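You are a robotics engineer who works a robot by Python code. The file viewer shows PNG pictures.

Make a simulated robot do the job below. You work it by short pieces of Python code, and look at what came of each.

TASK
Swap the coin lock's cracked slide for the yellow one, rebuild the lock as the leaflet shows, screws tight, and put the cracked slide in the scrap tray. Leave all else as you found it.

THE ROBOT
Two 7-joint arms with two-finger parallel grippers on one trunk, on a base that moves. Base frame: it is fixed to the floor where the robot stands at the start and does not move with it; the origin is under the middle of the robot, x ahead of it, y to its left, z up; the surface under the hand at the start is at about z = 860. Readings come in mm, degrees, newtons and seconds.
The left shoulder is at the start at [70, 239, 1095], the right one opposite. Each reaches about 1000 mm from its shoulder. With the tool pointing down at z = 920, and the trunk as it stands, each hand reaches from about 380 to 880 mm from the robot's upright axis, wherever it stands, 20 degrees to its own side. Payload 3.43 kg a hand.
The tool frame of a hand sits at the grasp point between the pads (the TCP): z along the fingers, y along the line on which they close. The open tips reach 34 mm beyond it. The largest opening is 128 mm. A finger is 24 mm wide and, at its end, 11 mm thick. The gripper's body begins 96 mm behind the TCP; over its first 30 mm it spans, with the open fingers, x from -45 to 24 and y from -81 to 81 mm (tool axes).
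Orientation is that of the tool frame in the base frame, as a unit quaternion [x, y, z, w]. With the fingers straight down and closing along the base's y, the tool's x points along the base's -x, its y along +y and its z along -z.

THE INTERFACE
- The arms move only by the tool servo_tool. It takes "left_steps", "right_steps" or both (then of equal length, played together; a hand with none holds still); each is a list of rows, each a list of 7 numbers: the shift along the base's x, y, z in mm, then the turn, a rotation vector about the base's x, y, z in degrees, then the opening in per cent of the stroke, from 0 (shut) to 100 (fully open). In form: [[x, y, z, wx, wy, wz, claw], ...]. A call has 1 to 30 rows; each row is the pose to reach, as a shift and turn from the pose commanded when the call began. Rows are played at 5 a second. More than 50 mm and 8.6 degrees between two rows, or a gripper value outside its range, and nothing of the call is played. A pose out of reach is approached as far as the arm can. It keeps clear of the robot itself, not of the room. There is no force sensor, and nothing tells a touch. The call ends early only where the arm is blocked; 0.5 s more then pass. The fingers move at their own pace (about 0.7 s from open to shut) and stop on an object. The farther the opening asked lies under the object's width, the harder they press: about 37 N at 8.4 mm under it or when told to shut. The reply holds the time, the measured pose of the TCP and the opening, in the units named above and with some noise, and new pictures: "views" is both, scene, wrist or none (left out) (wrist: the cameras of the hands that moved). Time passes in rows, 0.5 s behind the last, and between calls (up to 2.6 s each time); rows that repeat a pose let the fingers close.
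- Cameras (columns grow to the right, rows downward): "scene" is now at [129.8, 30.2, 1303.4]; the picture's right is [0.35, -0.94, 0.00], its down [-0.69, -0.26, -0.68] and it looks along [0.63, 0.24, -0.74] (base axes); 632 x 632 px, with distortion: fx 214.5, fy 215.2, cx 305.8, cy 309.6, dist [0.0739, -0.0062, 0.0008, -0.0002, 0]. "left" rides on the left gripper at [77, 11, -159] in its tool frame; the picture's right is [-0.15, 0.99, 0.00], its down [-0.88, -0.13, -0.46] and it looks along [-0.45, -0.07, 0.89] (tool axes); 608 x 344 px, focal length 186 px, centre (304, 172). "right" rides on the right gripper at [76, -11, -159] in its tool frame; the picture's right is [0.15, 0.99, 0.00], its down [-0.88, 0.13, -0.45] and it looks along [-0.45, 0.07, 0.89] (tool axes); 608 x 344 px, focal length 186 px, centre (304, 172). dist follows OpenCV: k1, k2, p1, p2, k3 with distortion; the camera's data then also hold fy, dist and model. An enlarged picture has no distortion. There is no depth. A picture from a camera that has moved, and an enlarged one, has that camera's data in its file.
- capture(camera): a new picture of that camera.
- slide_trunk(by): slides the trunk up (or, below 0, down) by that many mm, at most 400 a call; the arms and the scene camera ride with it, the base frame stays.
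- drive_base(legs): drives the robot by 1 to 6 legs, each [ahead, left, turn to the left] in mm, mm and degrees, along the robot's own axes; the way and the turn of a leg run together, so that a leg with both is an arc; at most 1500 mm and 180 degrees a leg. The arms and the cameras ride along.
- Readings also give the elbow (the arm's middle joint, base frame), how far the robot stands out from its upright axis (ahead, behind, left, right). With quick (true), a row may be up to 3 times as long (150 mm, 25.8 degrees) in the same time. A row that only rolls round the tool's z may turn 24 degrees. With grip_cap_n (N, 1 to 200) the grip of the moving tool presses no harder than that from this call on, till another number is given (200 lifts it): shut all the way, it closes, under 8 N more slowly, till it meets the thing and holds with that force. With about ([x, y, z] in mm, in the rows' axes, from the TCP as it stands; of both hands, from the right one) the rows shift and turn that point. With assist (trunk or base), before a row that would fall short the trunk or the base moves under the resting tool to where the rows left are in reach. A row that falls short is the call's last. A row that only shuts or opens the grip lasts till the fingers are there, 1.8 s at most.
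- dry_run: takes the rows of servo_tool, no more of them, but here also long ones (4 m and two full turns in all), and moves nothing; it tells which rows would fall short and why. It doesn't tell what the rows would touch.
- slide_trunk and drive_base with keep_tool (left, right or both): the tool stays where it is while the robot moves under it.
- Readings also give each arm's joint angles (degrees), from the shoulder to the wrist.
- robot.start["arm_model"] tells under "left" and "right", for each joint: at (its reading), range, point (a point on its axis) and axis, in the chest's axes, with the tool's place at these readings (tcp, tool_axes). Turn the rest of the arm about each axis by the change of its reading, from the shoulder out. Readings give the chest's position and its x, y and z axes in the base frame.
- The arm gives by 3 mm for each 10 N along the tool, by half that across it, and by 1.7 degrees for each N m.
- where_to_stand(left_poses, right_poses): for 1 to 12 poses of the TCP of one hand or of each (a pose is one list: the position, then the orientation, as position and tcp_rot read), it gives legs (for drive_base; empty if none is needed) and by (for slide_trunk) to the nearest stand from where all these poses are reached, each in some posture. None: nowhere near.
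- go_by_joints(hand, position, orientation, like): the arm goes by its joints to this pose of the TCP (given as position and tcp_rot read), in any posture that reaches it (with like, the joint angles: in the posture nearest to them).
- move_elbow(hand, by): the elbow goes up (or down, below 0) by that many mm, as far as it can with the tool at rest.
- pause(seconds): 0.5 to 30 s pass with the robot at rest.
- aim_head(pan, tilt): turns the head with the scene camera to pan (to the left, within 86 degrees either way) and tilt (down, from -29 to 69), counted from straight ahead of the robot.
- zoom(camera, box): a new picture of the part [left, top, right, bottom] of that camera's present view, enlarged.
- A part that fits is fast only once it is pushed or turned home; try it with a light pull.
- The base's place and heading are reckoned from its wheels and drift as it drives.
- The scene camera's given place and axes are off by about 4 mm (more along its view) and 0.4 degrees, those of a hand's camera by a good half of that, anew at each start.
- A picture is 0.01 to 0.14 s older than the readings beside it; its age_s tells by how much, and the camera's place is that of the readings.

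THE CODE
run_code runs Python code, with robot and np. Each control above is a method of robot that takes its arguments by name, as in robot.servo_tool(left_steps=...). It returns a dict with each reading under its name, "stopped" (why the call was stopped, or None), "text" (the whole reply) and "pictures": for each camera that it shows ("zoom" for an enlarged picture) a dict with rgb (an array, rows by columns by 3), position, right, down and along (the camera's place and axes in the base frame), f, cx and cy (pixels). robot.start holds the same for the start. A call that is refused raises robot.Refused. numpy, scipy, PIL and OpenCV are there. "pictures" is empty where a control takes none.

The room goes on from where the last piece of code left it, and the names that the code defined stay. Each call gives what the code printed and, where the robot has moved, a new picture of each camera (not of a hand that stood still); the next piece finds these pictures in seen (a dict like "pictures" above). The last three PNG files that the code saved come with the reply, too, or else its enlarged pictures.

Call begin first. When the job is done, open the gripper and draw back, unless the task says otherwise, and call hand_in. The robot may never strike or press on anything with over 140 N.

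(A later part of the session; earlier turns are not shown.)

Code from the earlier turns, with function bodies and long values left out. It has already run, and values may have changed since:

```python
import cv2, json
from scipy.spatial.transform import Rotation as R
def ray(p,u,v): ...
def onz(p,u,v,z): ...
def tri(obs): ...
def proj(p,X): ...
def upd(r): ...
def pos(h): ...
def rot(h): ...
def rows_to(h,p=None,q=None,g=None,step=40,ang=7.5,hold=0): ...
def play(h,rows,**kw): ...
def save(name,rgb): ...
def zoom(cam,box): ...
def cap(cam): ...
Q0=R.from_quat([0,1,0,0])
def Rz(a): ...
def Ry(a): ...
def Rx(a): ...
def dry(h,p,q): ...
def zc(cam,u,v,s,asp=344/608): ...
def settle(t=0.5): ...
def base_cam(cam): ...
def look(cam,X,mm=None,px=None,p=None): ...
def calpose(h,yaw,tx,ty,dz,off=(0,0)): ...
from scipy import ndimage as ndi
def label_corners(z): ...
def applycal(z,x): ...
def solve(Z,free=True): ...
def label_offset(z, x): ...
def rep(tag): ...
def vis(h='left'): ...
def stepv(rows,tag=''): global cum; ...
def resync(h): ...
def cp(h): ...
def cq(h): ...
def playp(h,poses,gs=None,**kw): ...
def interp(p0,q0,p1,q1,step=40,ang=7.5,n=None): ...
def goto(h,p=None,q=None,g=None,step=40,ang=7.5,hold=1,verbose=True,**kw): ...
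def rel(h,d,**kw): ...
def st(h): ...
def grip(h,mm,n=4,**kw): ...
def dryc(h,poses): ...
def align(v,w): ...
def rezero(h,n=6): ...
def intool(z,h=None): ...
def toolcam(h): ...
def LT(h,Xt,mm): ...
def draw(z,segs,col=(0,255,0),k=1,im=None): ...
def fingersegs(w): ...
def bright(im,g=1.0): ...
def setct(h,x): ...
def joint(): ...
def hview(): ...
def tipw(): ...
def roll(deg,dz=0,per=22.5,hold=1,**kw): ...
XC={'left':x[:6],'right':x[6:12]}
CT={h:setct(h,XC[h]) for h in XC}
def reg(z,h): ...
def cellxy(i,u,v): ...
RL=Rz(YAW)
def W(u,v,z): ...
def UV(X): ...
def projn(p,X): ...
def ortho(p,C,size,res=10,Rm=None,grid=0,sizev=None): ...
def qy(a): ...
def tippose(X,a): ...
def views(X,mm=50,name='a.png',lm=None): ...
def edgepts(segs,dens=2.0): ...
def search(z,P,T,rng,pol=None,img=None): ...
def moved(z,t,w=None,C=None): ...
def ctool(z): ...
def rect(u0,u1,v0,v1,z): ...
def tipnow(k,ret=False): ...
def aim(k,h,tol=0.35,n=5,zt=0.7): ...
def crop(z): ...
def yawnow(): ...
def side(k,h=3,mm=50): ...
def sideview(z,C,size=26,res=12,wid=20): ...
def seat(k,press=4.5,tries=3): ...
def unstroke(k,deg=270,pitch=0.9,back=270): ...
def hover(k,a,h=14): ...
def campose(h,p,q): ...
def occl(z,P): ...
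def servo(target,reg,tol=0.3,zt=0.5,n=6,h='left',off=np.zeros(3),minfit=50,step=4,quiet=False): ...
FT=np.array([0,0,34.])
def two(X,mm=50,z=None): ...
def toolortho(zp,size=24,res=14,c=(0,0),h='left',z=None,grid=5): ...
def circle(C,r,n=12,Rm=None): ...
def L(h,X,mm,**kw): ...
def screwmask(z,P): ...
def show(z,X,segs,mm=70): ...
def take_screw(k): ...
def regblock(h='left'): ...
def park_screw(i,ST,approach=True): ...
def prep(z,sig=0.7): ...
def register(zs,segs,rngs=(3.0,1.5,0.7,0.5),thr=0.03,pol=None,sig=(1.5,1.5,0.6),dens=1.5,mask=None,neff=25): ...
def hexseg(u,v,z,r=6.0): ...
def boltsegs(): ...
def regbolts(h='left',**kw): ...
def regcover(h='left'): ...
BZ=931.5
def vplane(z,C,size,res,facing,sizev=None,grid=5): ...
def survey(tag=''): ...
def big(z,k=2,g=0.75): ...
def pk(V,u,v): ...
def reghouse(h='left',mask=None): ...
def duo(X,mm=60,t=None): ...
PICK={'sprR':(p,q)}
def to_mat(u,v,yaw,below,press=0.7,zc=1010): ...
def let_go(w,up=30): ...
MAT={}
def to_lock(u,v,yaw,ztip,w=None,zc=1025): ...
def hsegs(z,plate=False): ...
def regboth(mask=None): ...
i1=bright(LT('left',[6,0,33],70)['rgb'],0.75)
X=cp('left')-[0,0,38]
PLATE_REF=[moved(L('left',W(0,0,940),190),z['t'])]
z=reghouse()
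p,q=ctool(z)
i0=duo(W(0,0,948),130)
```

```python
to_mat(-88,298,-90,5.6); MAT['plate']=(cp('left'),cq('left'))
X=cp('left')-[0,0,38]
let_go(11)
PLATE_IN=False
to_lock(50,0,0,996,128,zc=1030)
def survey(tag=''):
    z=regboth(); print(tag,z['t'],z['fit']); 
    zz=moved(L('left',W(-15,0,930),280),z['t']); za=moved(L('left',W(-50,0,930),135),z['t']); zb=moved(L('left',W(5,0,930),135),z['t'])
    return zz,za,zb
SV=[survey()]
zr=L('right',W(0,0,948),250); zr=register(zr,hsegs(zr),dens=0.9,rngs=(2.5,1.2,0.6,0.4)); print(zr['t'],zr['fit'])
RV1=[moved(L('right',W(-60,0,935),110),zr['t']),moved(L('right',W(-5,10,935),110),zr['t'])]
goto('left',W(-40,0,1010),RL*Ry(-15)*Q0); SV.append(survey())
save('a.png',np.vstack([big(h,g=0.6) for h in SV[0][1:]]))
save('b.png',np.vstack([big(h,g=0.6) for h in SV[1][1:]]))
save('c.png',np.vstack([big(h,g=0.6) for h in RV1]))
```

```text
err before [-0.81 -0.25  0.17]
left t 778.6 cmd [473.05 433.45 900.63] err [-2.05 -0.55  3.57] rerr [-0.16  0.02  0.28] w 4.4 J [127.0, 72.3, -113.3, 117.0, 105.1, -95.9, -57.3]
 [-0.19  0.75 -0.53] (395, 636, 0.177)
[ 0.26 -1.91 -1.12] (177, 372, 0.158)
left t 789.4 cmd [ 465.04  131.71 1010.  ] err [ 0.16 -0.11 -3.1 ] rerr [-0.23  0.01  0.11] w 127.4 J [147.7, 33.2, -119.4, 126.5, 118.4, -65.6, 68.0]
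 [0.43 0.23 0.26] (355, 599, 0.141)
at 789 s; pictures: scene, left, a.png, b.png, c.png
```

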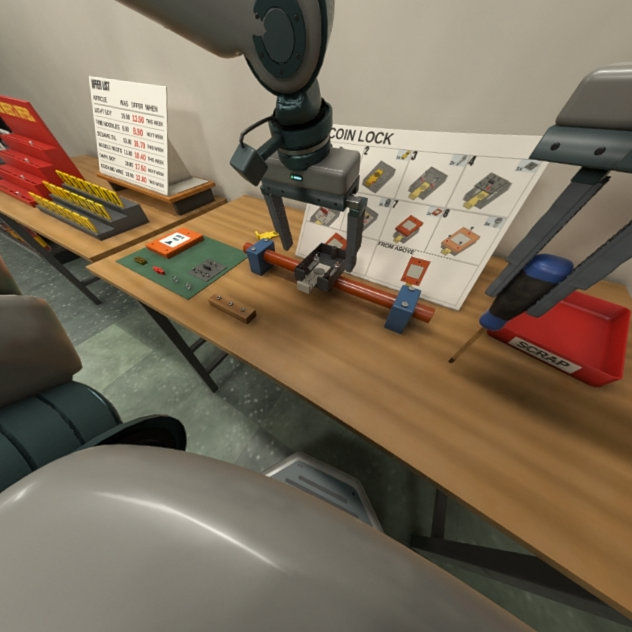

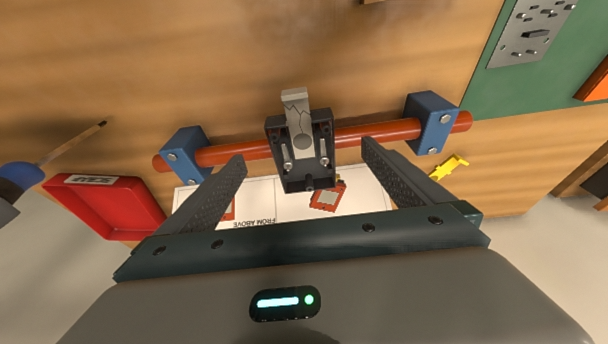

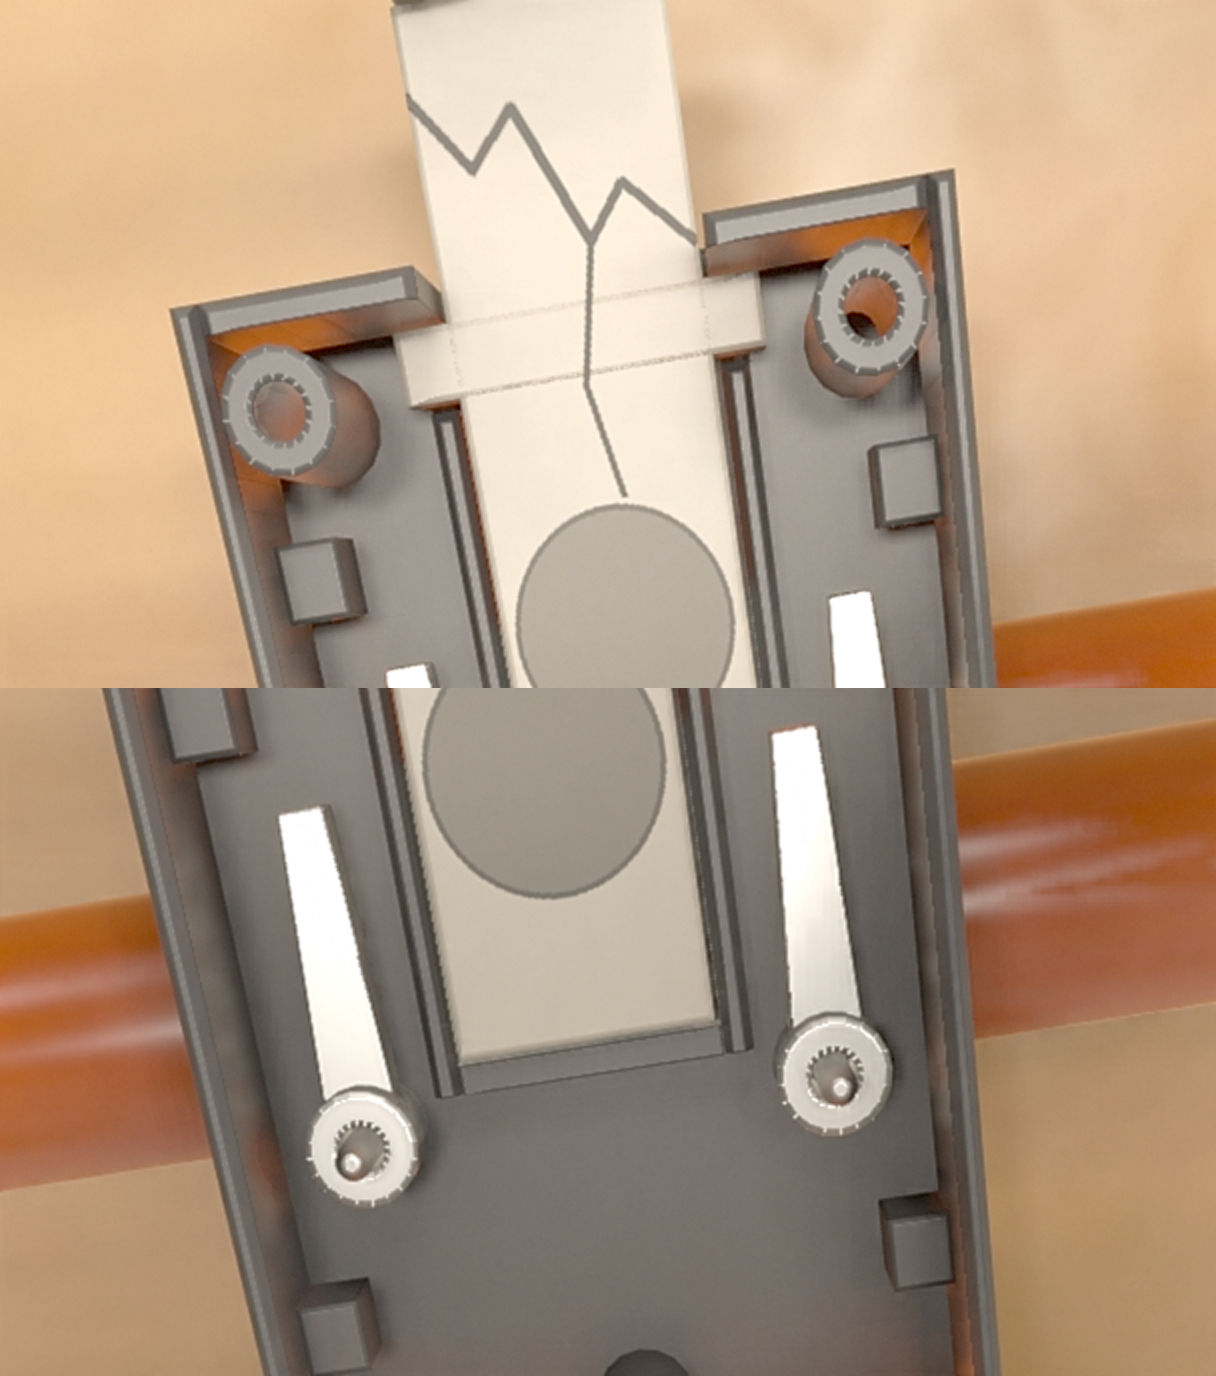

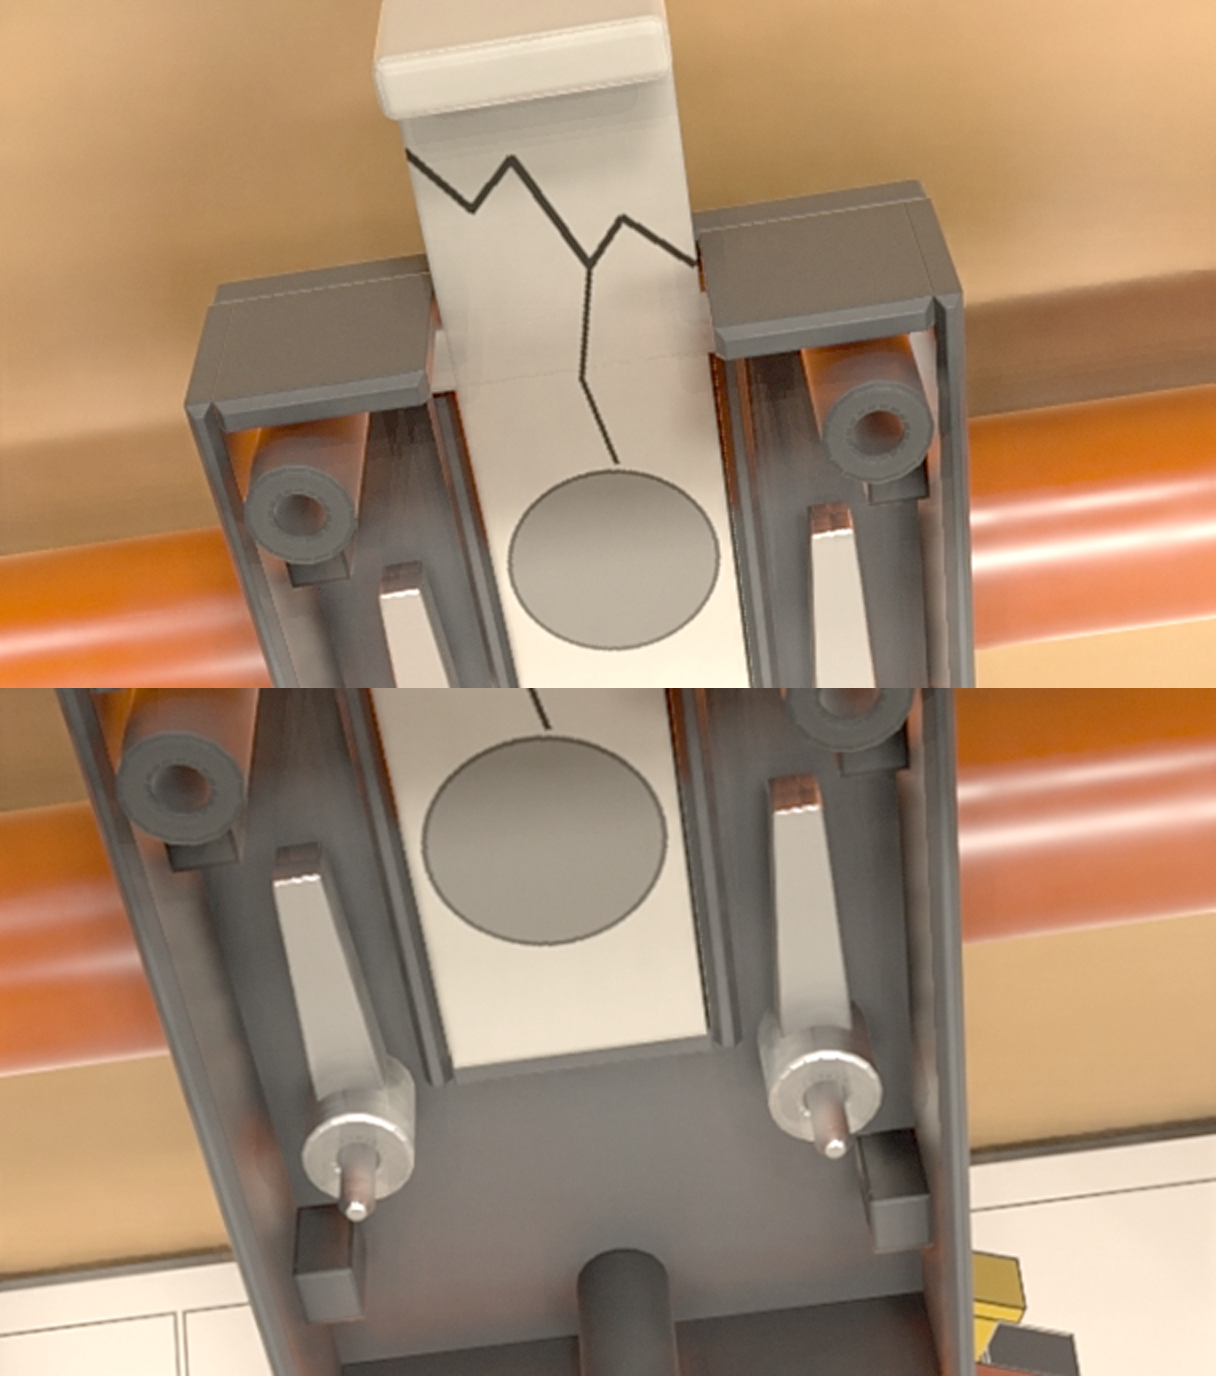

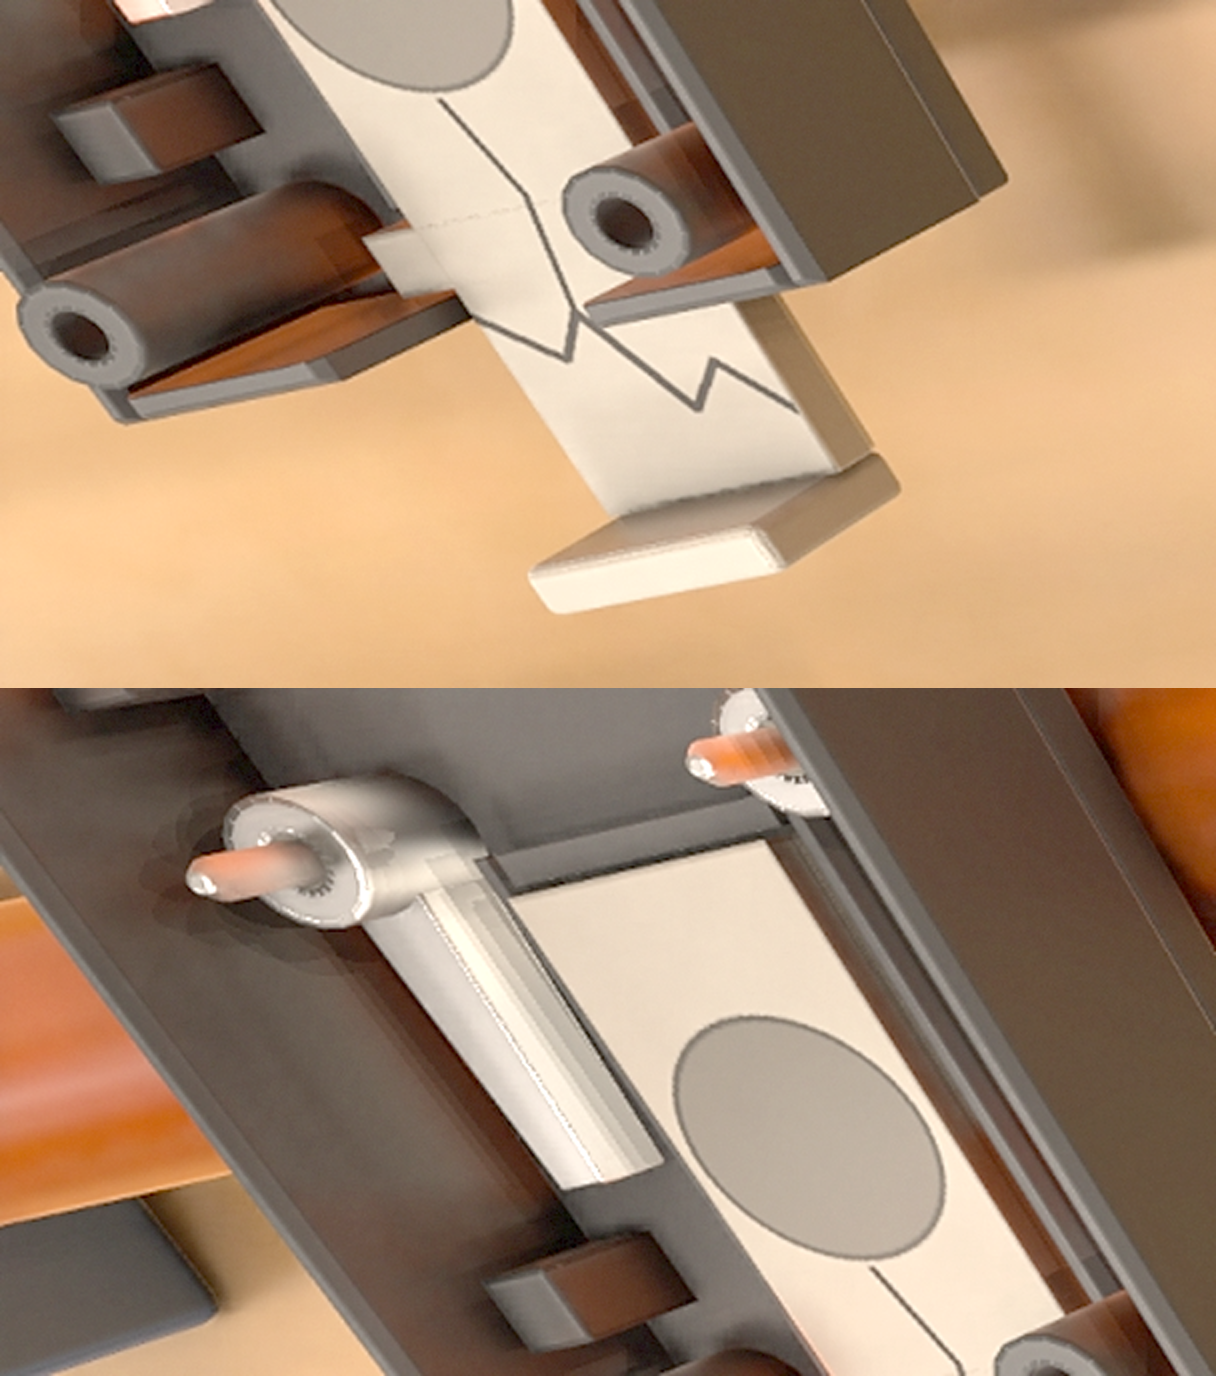

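```python
A=SV[0][1:];B=SV[1][1:];Rr=RV1
F={'crackY':[(A,591,242),(B,590,266),(Rr,577,313)],'crack2':[(A,511,105),(B,512,159),(Rr,699,407)],'crackend':[(A,626,497),(B,617,463),(Rr,441,100)],
'endR':[(A,459,1064),(B,454,1067),(Rr,769,841)],'endL':[(A,715,1019),(B,707,1033),(Rr,511,899)],
'wingLb':[(A,766,346),(Rr,362,238)],'wingLf':[(A,759,272),(Rr,400,296)],
'hR':[(B,385,118),(Rr,754,526)],'hRf':[(B,375,68),(Rr,783,566)],'hL':[(B,672,76),(Rr,529,573)],'hLf':[(B,667,28),(Rr,553,613)],
'pawlLtip':[(A,773,734),(B,776,812),(Rr,603,1183)],'pawlRtip':[(A,280,816),(B,275,882)],'hubL':[(A,835,1075),(B,825,1098),(Rr,293,862)],'hubR':[(A,363,1151),(B,358,1159)],
'pinL':[(A,841,1088),(B,834,1150),(Rr,201,884)],
'ledgeL':[(A,882,448),(Rr,141,180)],'railend':[(A,447,1096),(B,441,1082)],'railendL':[(A,738,1050),(B,728,1044)],
'wallR':[(A,406,275),(B,418,392),(Rr,602,318)]}
for k,o in F.items():
    X,e=tri([pk(*a_) for a_ in o]); print(k,UV(X),e)
def br(z,g=0.6): z=dict(z); z['rgb']=bright(z['rgb'],g); return z
def ortho2(zs,C,size,res,**kw):
    out=None
    for z in zs:
        i=ortho(br(z),C,size,res,**{k:v for k,v in kw.items() if k!='grid'})
        if out is None: out=i
        else:
            m=ndi.binary_dilation(out.sum(2)==0,iterations=2); out[m]=i[m]
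    g=kw.get('grid',0)
    if g:
        n,m=out.shape[:2]; ov=out.copy()
        for k in range(-20,21):
            c=(0,255,255) if k==0 else (0,255,0)
            cv2.line(ov,(int(m/2+k*g*res),0),(int(m/2+k*g*res),n),c,1); cv2.line(ov,(0,int(n/2+k*g*res)),(m,int(n/2+k*g*res)),c,1)
        out=cv2.addWeighted(out,0.6,ov,0.4,0)
    return out
save('a.png',ortho2([A[0],A[1],SV[0][0]],W(-40,0,932),120,10,grid=10,sizev=90))
save('b.png',vplane(br(Rr[0]),W(-75,-15,935),30,20,[0,1,0],50))
```

```text
crackY [-59.06   2.62 932.26] [0.07, 0.22, 0.21]
crack2 [-71.76  -3.53 932.11] [0.31, 0.31, 0.22]
crackend [-35.03   2.17 932.19] [0.09, 0.15, 0.16]
endR [  5.45 -14.32 931.87] [0.2, 0.25, 0.3]
endL [  5.31  13.98 931.84] [0.18, 0.22, 0.14]
wingLb [-47.04  19.82 932.04] [0.01, 0.01]
wingLf [-53.79  20.03 932.03] [0.06, 0.06]
hR [-82.09 -13.8  944.26] [0.06, 0.06]
hRf [-86.93 -13.81 944.11] [0.24, 0.24]
hL [-82.19  13.53 944.17] [0.41, 0.41]
hLf [-86.86  13.56 944.57] [0.51, 0.51]
pawlLtip [-21.55  23.72 931.99] [0.04, 0.05, 0.08]
pawlRtip [-21.48 -28.24 932.09] [0.01, 0.01]
hubL [ 12.3   25.96 937.31] [0.28, 0.07, 0.22]
hubR [ 12.28 -25.99 937.47] [0.07, 0.07]
pinL [ 12.22  25.89 946.12] [0.19, 0.16, 0.12]
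ledgeL [-35.52  30.72 938.73] [0.2, 0.2]
railend [  9.01 -16.39 929.9 ] [0.22, 0.22]
railendL [  8.94  16.15 929.95] [0.07, 0.07]
wallR [-56.47 -15.91 948.56] [0.61, 0.73, 0.54]
at 789 s; pictures: a.png, b.png
```

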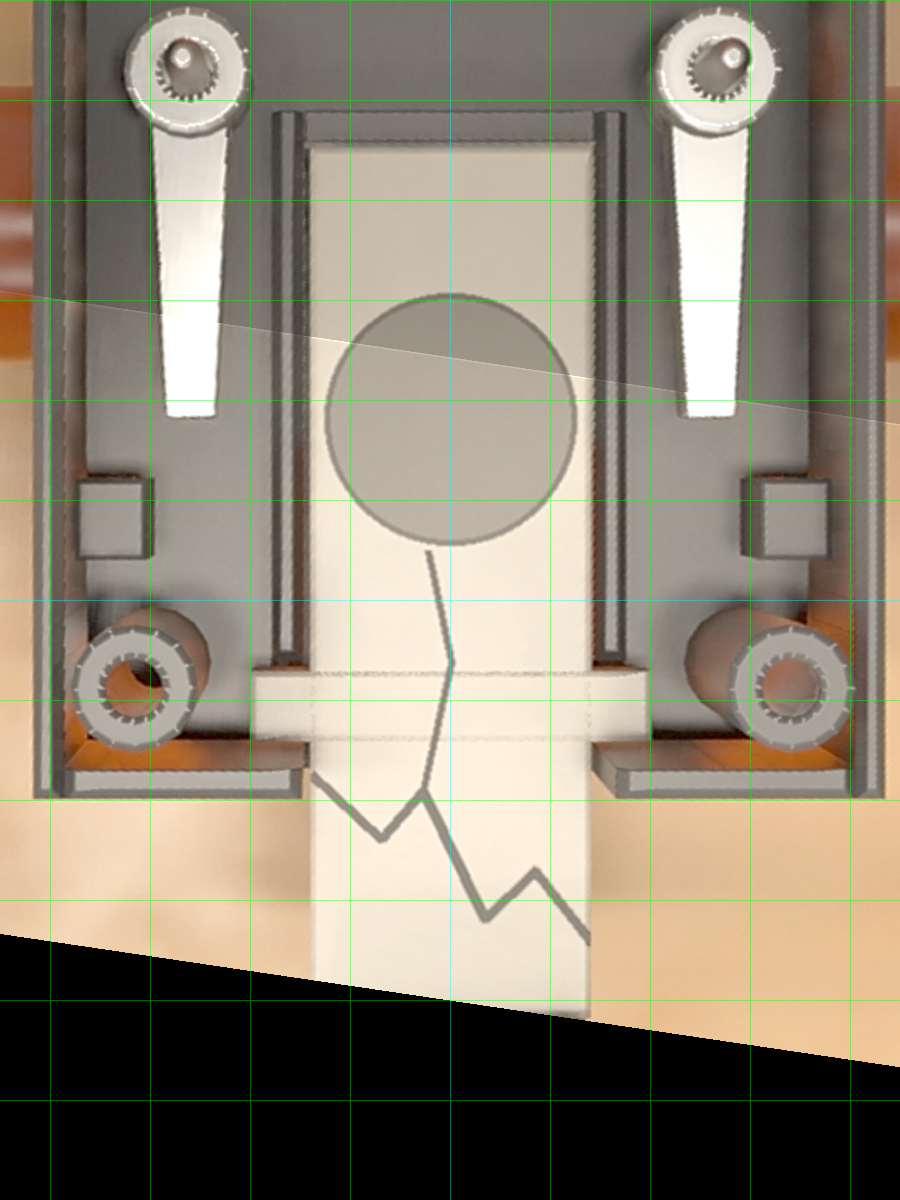

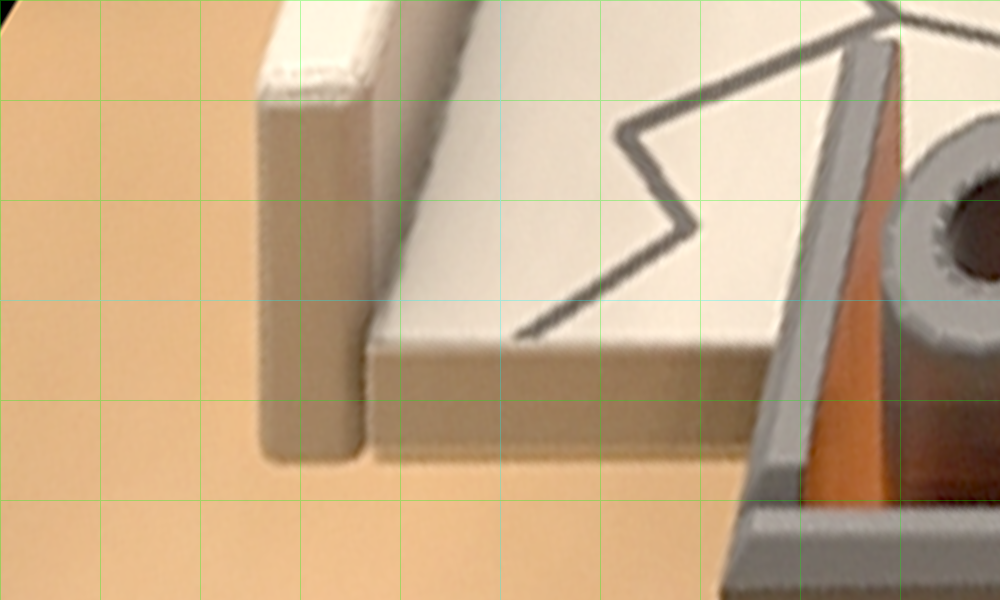

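```python
goto('left',W(-75,0,1030),qy(0),g=38/1.28,verbose=False)
goto('left',W(-75,0,1030),qy(-90),verbose=False); goto('left',W(-75.5,0,1000),qy(-180))
def regboth(mask=None,X=None):
    zs=[L('left',W(0,0,948),250)]+[L('left',W(0,s*180,BZ),135) for s in (1,-1)]
    return register(zs,hsegs(zs[0],PLATE_IN)+boltsegs(),dens=0.9,rngs=(2.5,1.2,0.6,0.4),sig=(1.5,1.5,0.8),mask=mask)
z=servo(W(-75.5,0,950),regboth,off=FT,tol=0.6,zt=1.5,quiet=True)
z=servo(W(-75.5,0,928),regboth,off=FT,tol=0.4,zt=0.7,quiet=True)
print((ctool(z)[1]*qy(-180).inv()).as_rotvec(degrees=True))
save('a.png',np.vstack([np.hstack([bright(z['rgb'],.7),bright(L('left',W(-40,0,932),220)['rgb'],.7)]),duo(W(-70,0,935),90)]))
```

```text
left t 797.0 cmd [ 430.15  138.29 1000.  ] err [-0.35 -0.39  0.4 ] rerr [ 0.02  0.23 -0.11] w 38.2 J [115.7, 36.4, -81.6, 122.2, 120.4, -98.1, -101.2]
  servo ok [-0.34  0.25 -0.43] (351, 584, 0.155) [-0.47  0.31 -0.47]
  servo ok [-0.38 -0.05  0.64] (324, 545, 0.152) [ 0.49  0.68 -1.07]
[ 0.05  0.22 -0.08]
at 800 s; pictures: scene, left, a.png
```

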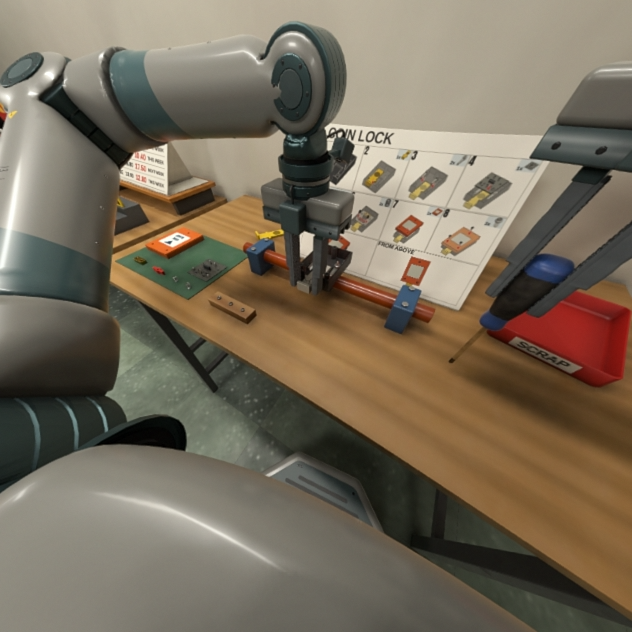

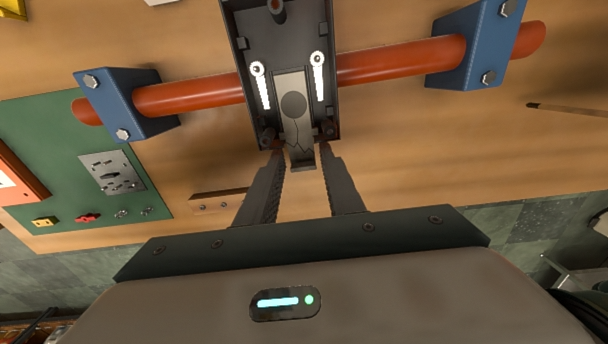

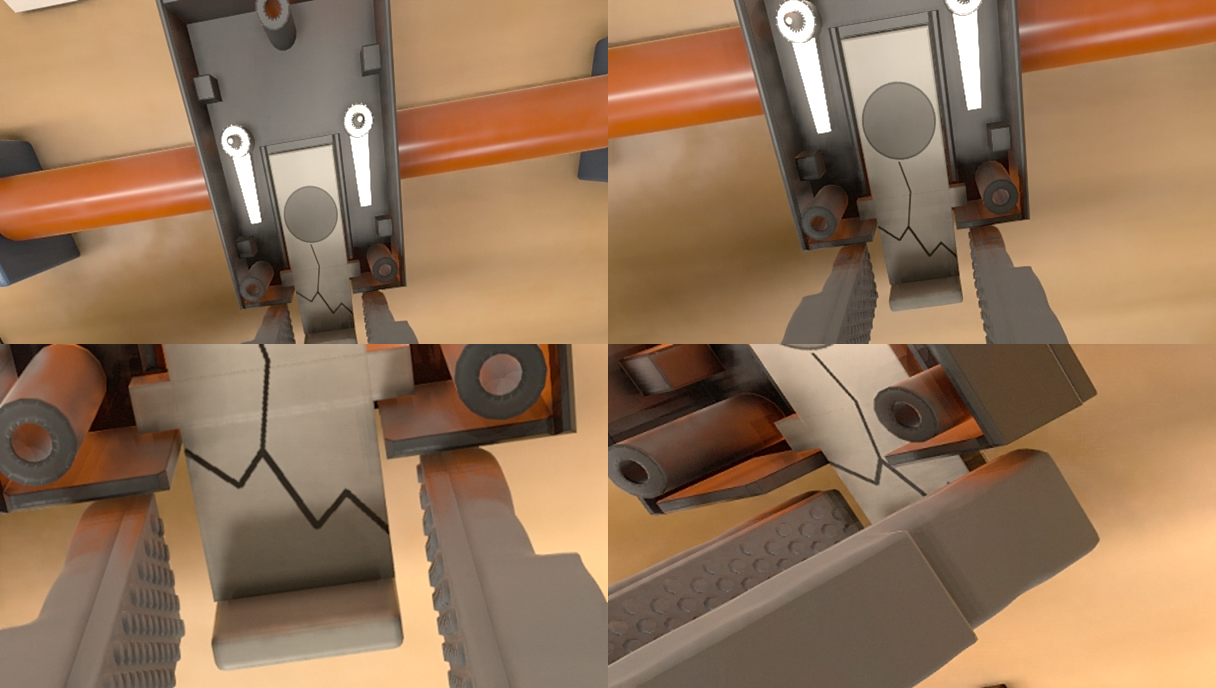

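```python
def fitpart(z,segs,p0,q0,free='xyr',rngs=(2.5,1.2,0.6,0.4),thr=0.03,dens=0.9,hide=None,sig=dict(x=3,y=3,z=1.0,r=3,a=1,b=1)):
    """rigid fit of part edges. pose: X = p + q(local). x,y,z shift in picture's frame; r,a,b = turn about local z,x,y"""
    prep(z); P,T,I=edgepts(segs,dens)
    def pose(x):
        d=dict(zip(free,x)); return p0+np.array([d.get(k,0) for k in 'xyz']), q0*R.from_rotvec([d.get('a',0),d.get('b',0),d.get('r',0)],degrees=True)
    x=np.zeros(len(free)); p,q=pose(x); Pw=p+q.apply(P)
    keep=~occl(z,Pw) if z.get('cam') in CT else np.ones(len(P),bool)
    if hide is not None: keep&=~hide(P)
    P,T,I=P[keep],T[keep],I[keep]; sc=z['f']/((Pw.mean(0)-z['position'])@z['along'])
    Pm=np.diag([1/sig[k]**2 for k in free])
    for rg in rngs:
        p,q=pose(x); m,n,g=search(z,p+q.apply(P),q.apply(T),max(2,rg*sc)); ok=g>thr; k=min(1,25/max(1,ok.sum()))
        def f(x):
            p,q=pose(x); return ((projn(z,p+q.apply(P[ok]))-m[ok])*n[ok]).sum(1)/sc
        for it in range(6):
            r=f(x); J=np.stack([(f(x+0.01*e)-r)/0.01 for e in np.eye(len(x))],1); w=k/0.15**2/(1+(r/(0.35*rg))**2)
            x=x-np.linalg.solve(J.T@(J*w[:,None])+Pm,J.T@(w*r)+Pm@x)
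    r=np.abs(f(x)); p,q=pose(x)
    return p,q,dict(x=dict(zip(free,x.round(2).tolist())),fit=(int((r<0.2).sum()),len(P),round(float(np.median(r)),3)))
def place(segs,p,q): return [(p+q.apply(np.array(a,float)),p+q.apply(np.array(b,float))) for a,b in segs]
def poly(pts,z=0,close=False):
    P=[np.array([*p,z],float) for p in pts]; return [(P[i],P[(i+1)%len(P)]) for i in range(len(P)-(0 if close else 1))]
# slide model: lock coordinates of its seat, z=0 on its top face
SLIDE=poly([(-47.1,20),(-47.1,14),(5.4,14),(5.4,-14),(-47.1,-14),(-47.1,-20),(-53.9,-20),(-53.9,-14),(-80,-14)])+poly([(-47.1,20),(-53.9,20),(-53.9,14),(-80,14)])+circle([-21.9,0,0],12.55,24)
grip('left',0,n=7,grip_cap_n=25); st('left')
z=regboth(); p,q=ctool(z); print('tips',UV(p+q.apply(FT))); PICK['slide']=(p,q)
zw=moved(L('left',W(-35,0,932),200),z['t'])
ps,qs,info=fitpart(zw,SLIDE,W(0,0,932),RL,'xyzr'); print(UV(ps),info)
SL_T=(q.inv().apply(ps-p),q.inv()*qs); print(SL_T[0])
rel('left',[0,0,7],step=1.5,verbose=False)
i0=duo(W(-40,0,938),170)
rel('left',RL.apply([0.8,0,3]),step=1.5,verbose=False); rel('left',[0,0,30],step=3)
zt=intool(LT('left',[45,0,30],200)); pt,qt,info=fitpart(zt,SLIDE,*SL_T,'xyzr'); print(pt,info)
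save('a.png',np.vstack([i0,np.hstack([draw(br(zw),place(SLIDE,ps,qs)),draw(br(zt),place(SLIDE,pt,qt))])]))
```

```text
left t 802.3 cmd [430.84 139.05 962.74] err [-0.34 -1.35  1.16] rerr [0.03 0.34 0.  ] w 27.3 J [112.8, 37.1, -83.7, 125.4, 116.7, -95.4, -100.1]
tips [-75.91  -0.71 928.76]
[ -0.17  -0.11 932.51] {'x': {'x': -0.18, 'y': -0.07, 'z': 0.51, 'r': 0.35}, 'fit': (249, 275, 0.066)}
[75.72 -0.65 29.8 ]
left t 807.1 cmd [ 431.62  138.9  1002.74] err [-0.92 -1.3  -1.24] rerr [ 0.02  0.23 -0.11] w 27.3 J [115.6, 36.5, -81.2, 121.8, 120.6, -98.7, -101.4]
[75.71 -0.59 29.84] {'x': {'x': -0.01, 'y': 0.06, 'z': 0.04, 'r': -0.05}, 'fit': (264, 275, 0.037)}
at 807 s; pictures: scene, left, a.png
```

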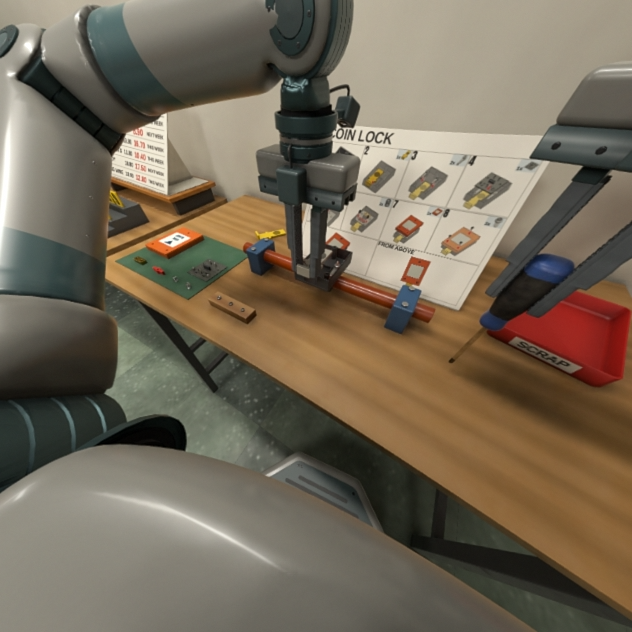

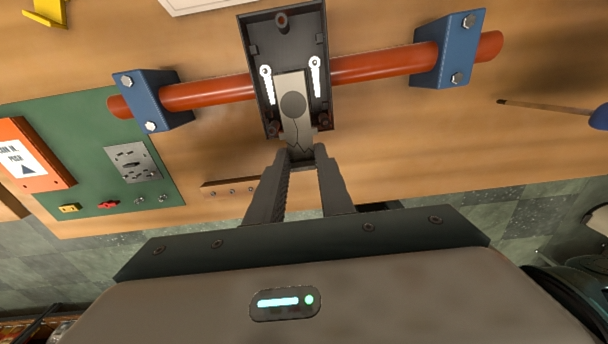

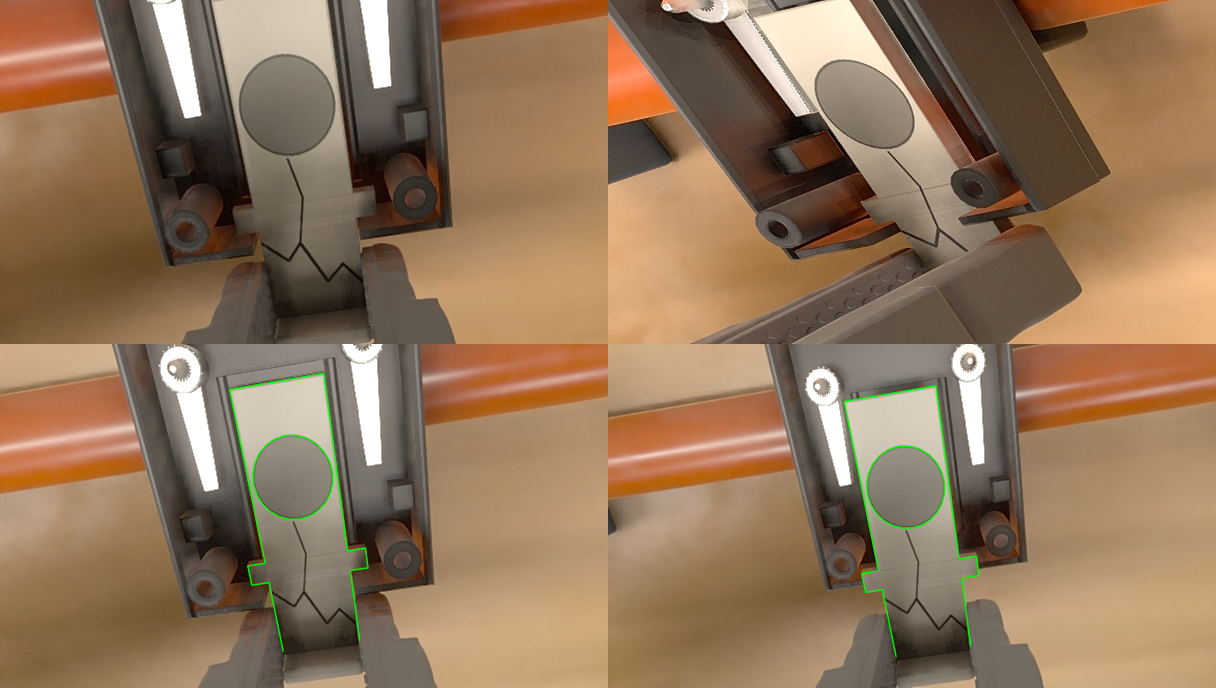

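```python
goto('left',[*cp('left')[:2],1020],step=10,verbose=False)
print(dryc('left',[(W(-90,374,1020),qy(-180)),(W(-90,374,900),qy(-180))]))
to_mat(-90,374,-180,2.9,press=0.0); MAT['cracked']=(cp('left'),cq('left'))
let_go(38)
goto('left',[*cp('left')[:2],1000],verbose=False)
YS=np.array([695,362,865.]); print(UV(YS))
goto('left',W(20,330,1000),qy(-90),verbose=False)
goto('left',W(120,300,975),qy(0))
zy=L('left',YS,200); save('a.png',big(zy))
```

```text
every row is in reach
err before [ 0.18 -1.6   0.37]
left t 817.0 cmd [485.15 508.5  898.43] err [-2.05 -0.5   2.07] rerr [ 0.01  0.11 -0.11] w 27.3 J [116.9, 77.2, -101.2, 108.1, 100.3, -102.4, -159.3]
[143.34 268.88 865.  ]
left t 827.4 cmd [677.82 396.9  975.  ] err [-0.12  0.   -0.9 ] rerr [-0.09  0.24 -0.24] w 38.6 J [119.5, 44.2, -110.6, 73.2, 109.6, -96.5, 15.7]
at 827 s; pictures: scene, left, a.png
```

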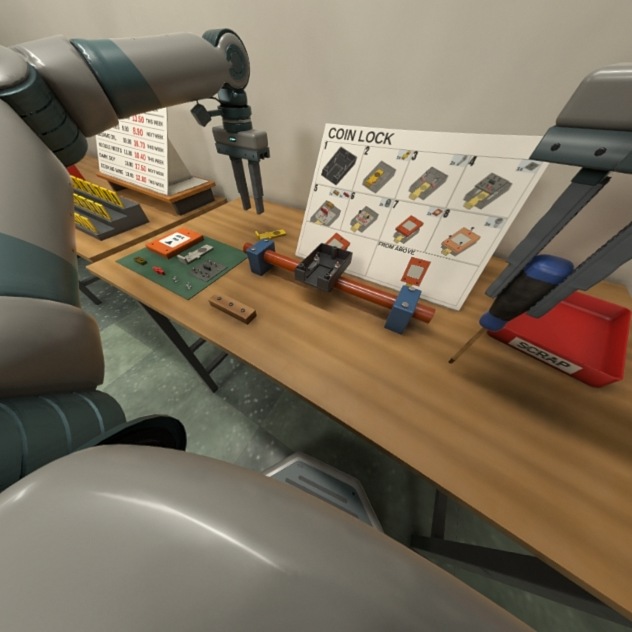

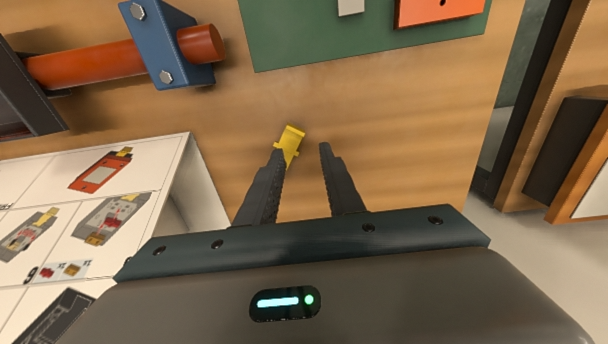

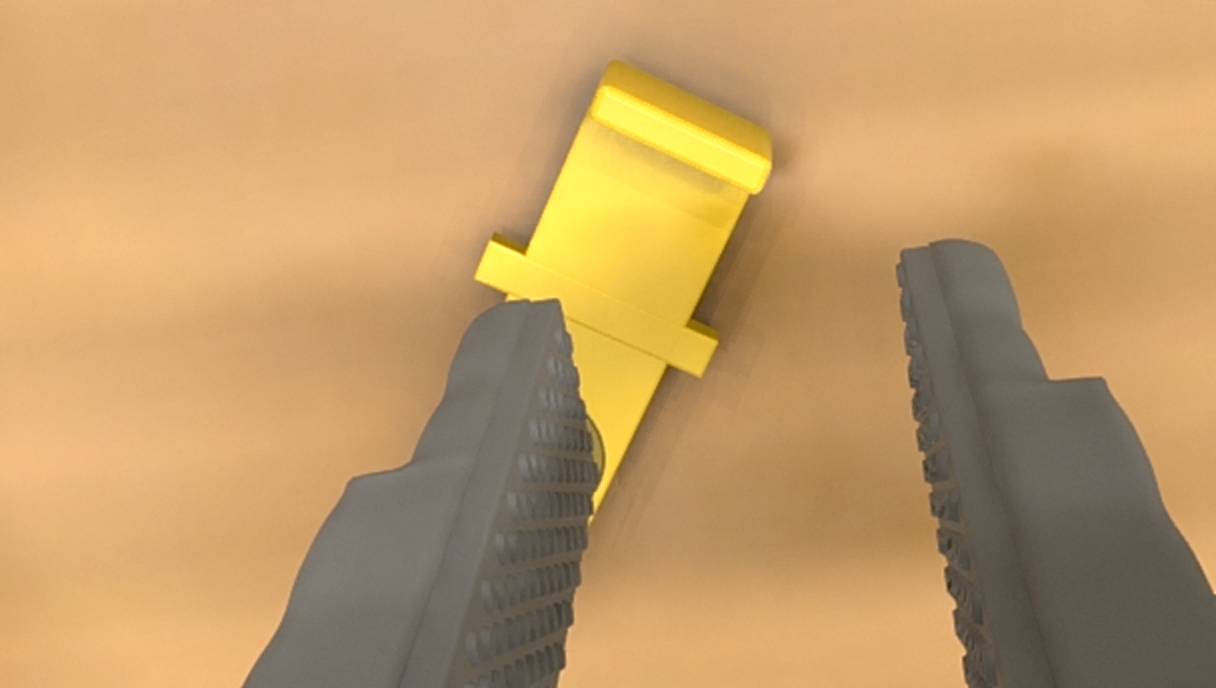

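```python
w1=onz(zy,475/2,278/2,865); w2=onz(zy,701/2,378/2,865); print(UV(w1),UV(w2),np.linalg.norm(w1-w2))
d=UV(w2)-UV(w1); ang=np.degrees(np.arctan2(d[1],d[0]))-90; print(ang)
qs=RL*Rz(ang); ps=(w1+w2)/2+qs.apply([47.1,0,0])
ps,qs,info=fitpart(zy,SLIDE,ps,qs,'xyr'); print(UV(ps),info)
ang=(RL.inv()*qs).as_rotvec(degrees=True)[2]; gp=ps+qs.apply([-75.5,0,0]); print(ang,UV(gp))
print(UV(onz(applycal(seen['left'],XC['left']),190,131,861)))
print(dryc('left',[([*gp[:2],975],qy(75)),([*gp[:2],975],qy(180+ang)),([*gp[:2],896],qy(180+ang))]))
```

```text
[128.18 253.21 865.  ] [150.58 286.58 865.  ] 40.19400150024322
-33.86575187097552
[178.49 243.88 865.  ] {'x': {'x': 0.04, 'y': 0.23, 'r': 0.28}, 'fit': (119, 120, 0.094)}
-33.58578425729244 [115.6  285.64 865.  ]
[ 89.72 135.8  861.  ]
every row is in reach
at 827 s; pictures: scene
```

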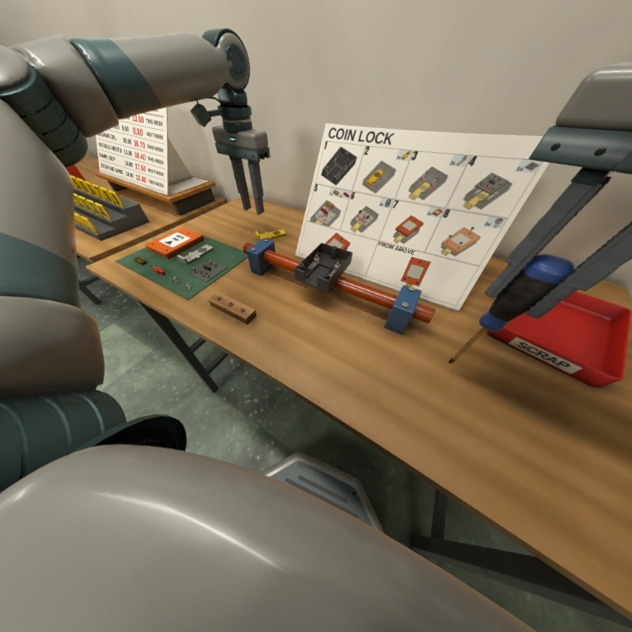

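```python
goto('left',[*gp[:2],975],qy(75),verbose=False); goto('left',[*gp[:2],940],qy(180+ang))
def findpart(segs,ps,qs,C,mm,free='xyr',**kw):
    z=L('left',ps+qs.apply(C),mm); p2,q2,info=fitpart(z,segs,ps,qs,free,**kw); return z,p2,q2,info
def servo_part(segs,ps,qs,C,mm,gl,yawoff,ztip,tol=0.4,zt=0.7,n=6,rt=0.3,step=3,free='xyr',**kw):
    """bring the fingertips over local point gl of a lying part, at height ztip"""
    for i in range(n):
        z,ps,qs,info=findpart(segs,ps,qs,C,mm,free,**kw); p,q=ctool(z)
        tgt=ps+qs.apply([*gl,0]); tgt[2]=ztip; e=tgt-(p+q.apply(FT))
        qt=qs*Rz(yawoff)*Q0; w=(qt*q.inv()).as_rotvec(degrees=True)
        print('  part err',RL.inv().apply(-e),'rot',w,info['fit'])
        if info['fit'][0]<0.3*info['fit'][1]: print('POOR'); break
        if np.linalg.norm(e[:2])<tol and abs(e[2])<zt and np.abs(w).max()<rt: break
        if i<n-1:
            d=e*(1 if np.linalg.norm(e)>1.5 else 0.75)
            if abs(e[2])<zt*0.7: d[2]=0
            w=np.where(np.abs(w)<rt*0.7,0,w)
            goto('left',cp('left')+d,R.from_rotvec(w,degrees=True)*cq('left'),step=step,verbose=False)
    return z,ps,qs
z,ps,qs=servo_part(SLIDE,ps,qs,[-35,0,0],200,(-75.5,0),180,884,tol=0.8,zt=1.5,step=8)
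z,ps,qs=servo_part(SLIDE,ps,qs,[-35,0,0],200,(-75.5,0),180,862.2)
zz,p2,q2,info=findpart(SLIDE,ps,qs,[-35,0,0],200,'xyzr'); print(p2,info)
save('a.png',draw(br(z,1),place(SLIDE,ps,qs),k=2))
```

```text
left t 832.5 cmd [670.84 383.61 940.  ] err [-2.14 -1.01  0.2 ] rerr [-0.02  0.26 -0.16] w 38.6 J [126.2, 42.0, -127.4, 78.7, 117.9, -85.0, 162.3]
  part err [-0.5  -2.35 22.7 ] rot [ 0.07 -0.21  0.03] (219, 315, 0.136)
  part err [-0.32  1.55 -1.49] rot [ 0.13 -0.2   0.07] (259, 315, 0.116)
  part err [0.77 0.02 0.31] rot [ 0.06 -0.35  0.12] (233, 315, 0.129)
  part err [-0.04 -0.41 -0.12] rot [0.01 0.16 0.09] (262, 315, 0.112)
  part err [-0.03 -0.41 21.68] rot [0.01 0.16 0.08] (267, 315, 0.111)
  part err [-0.03  1.21  1.51] rot [-0.04  0.16  0.23] (183, 315, 0.162)
  part err [ 0.19 -0.74 -0.48] rot [-0.04  0.13 -0.3 ] (208, 315, 0.146)
  part err [-0.31 -0.09 -0.73] rot [-0.1   0.45  0.14] (192, 315, 0.158)
  part err [-0.1   0.38 -0.24] rot [0.06 0.02 0.14] (212, 315, 0.144)
[724.03 331.18 866.3 ] {'x': {'x': -0.09, 'y': -0.08, 'z': 1.3, 'r': -0.12}, 'fit': (282, 315, 0.047)}
at 839 s; pictures: scene, left, a.png
```

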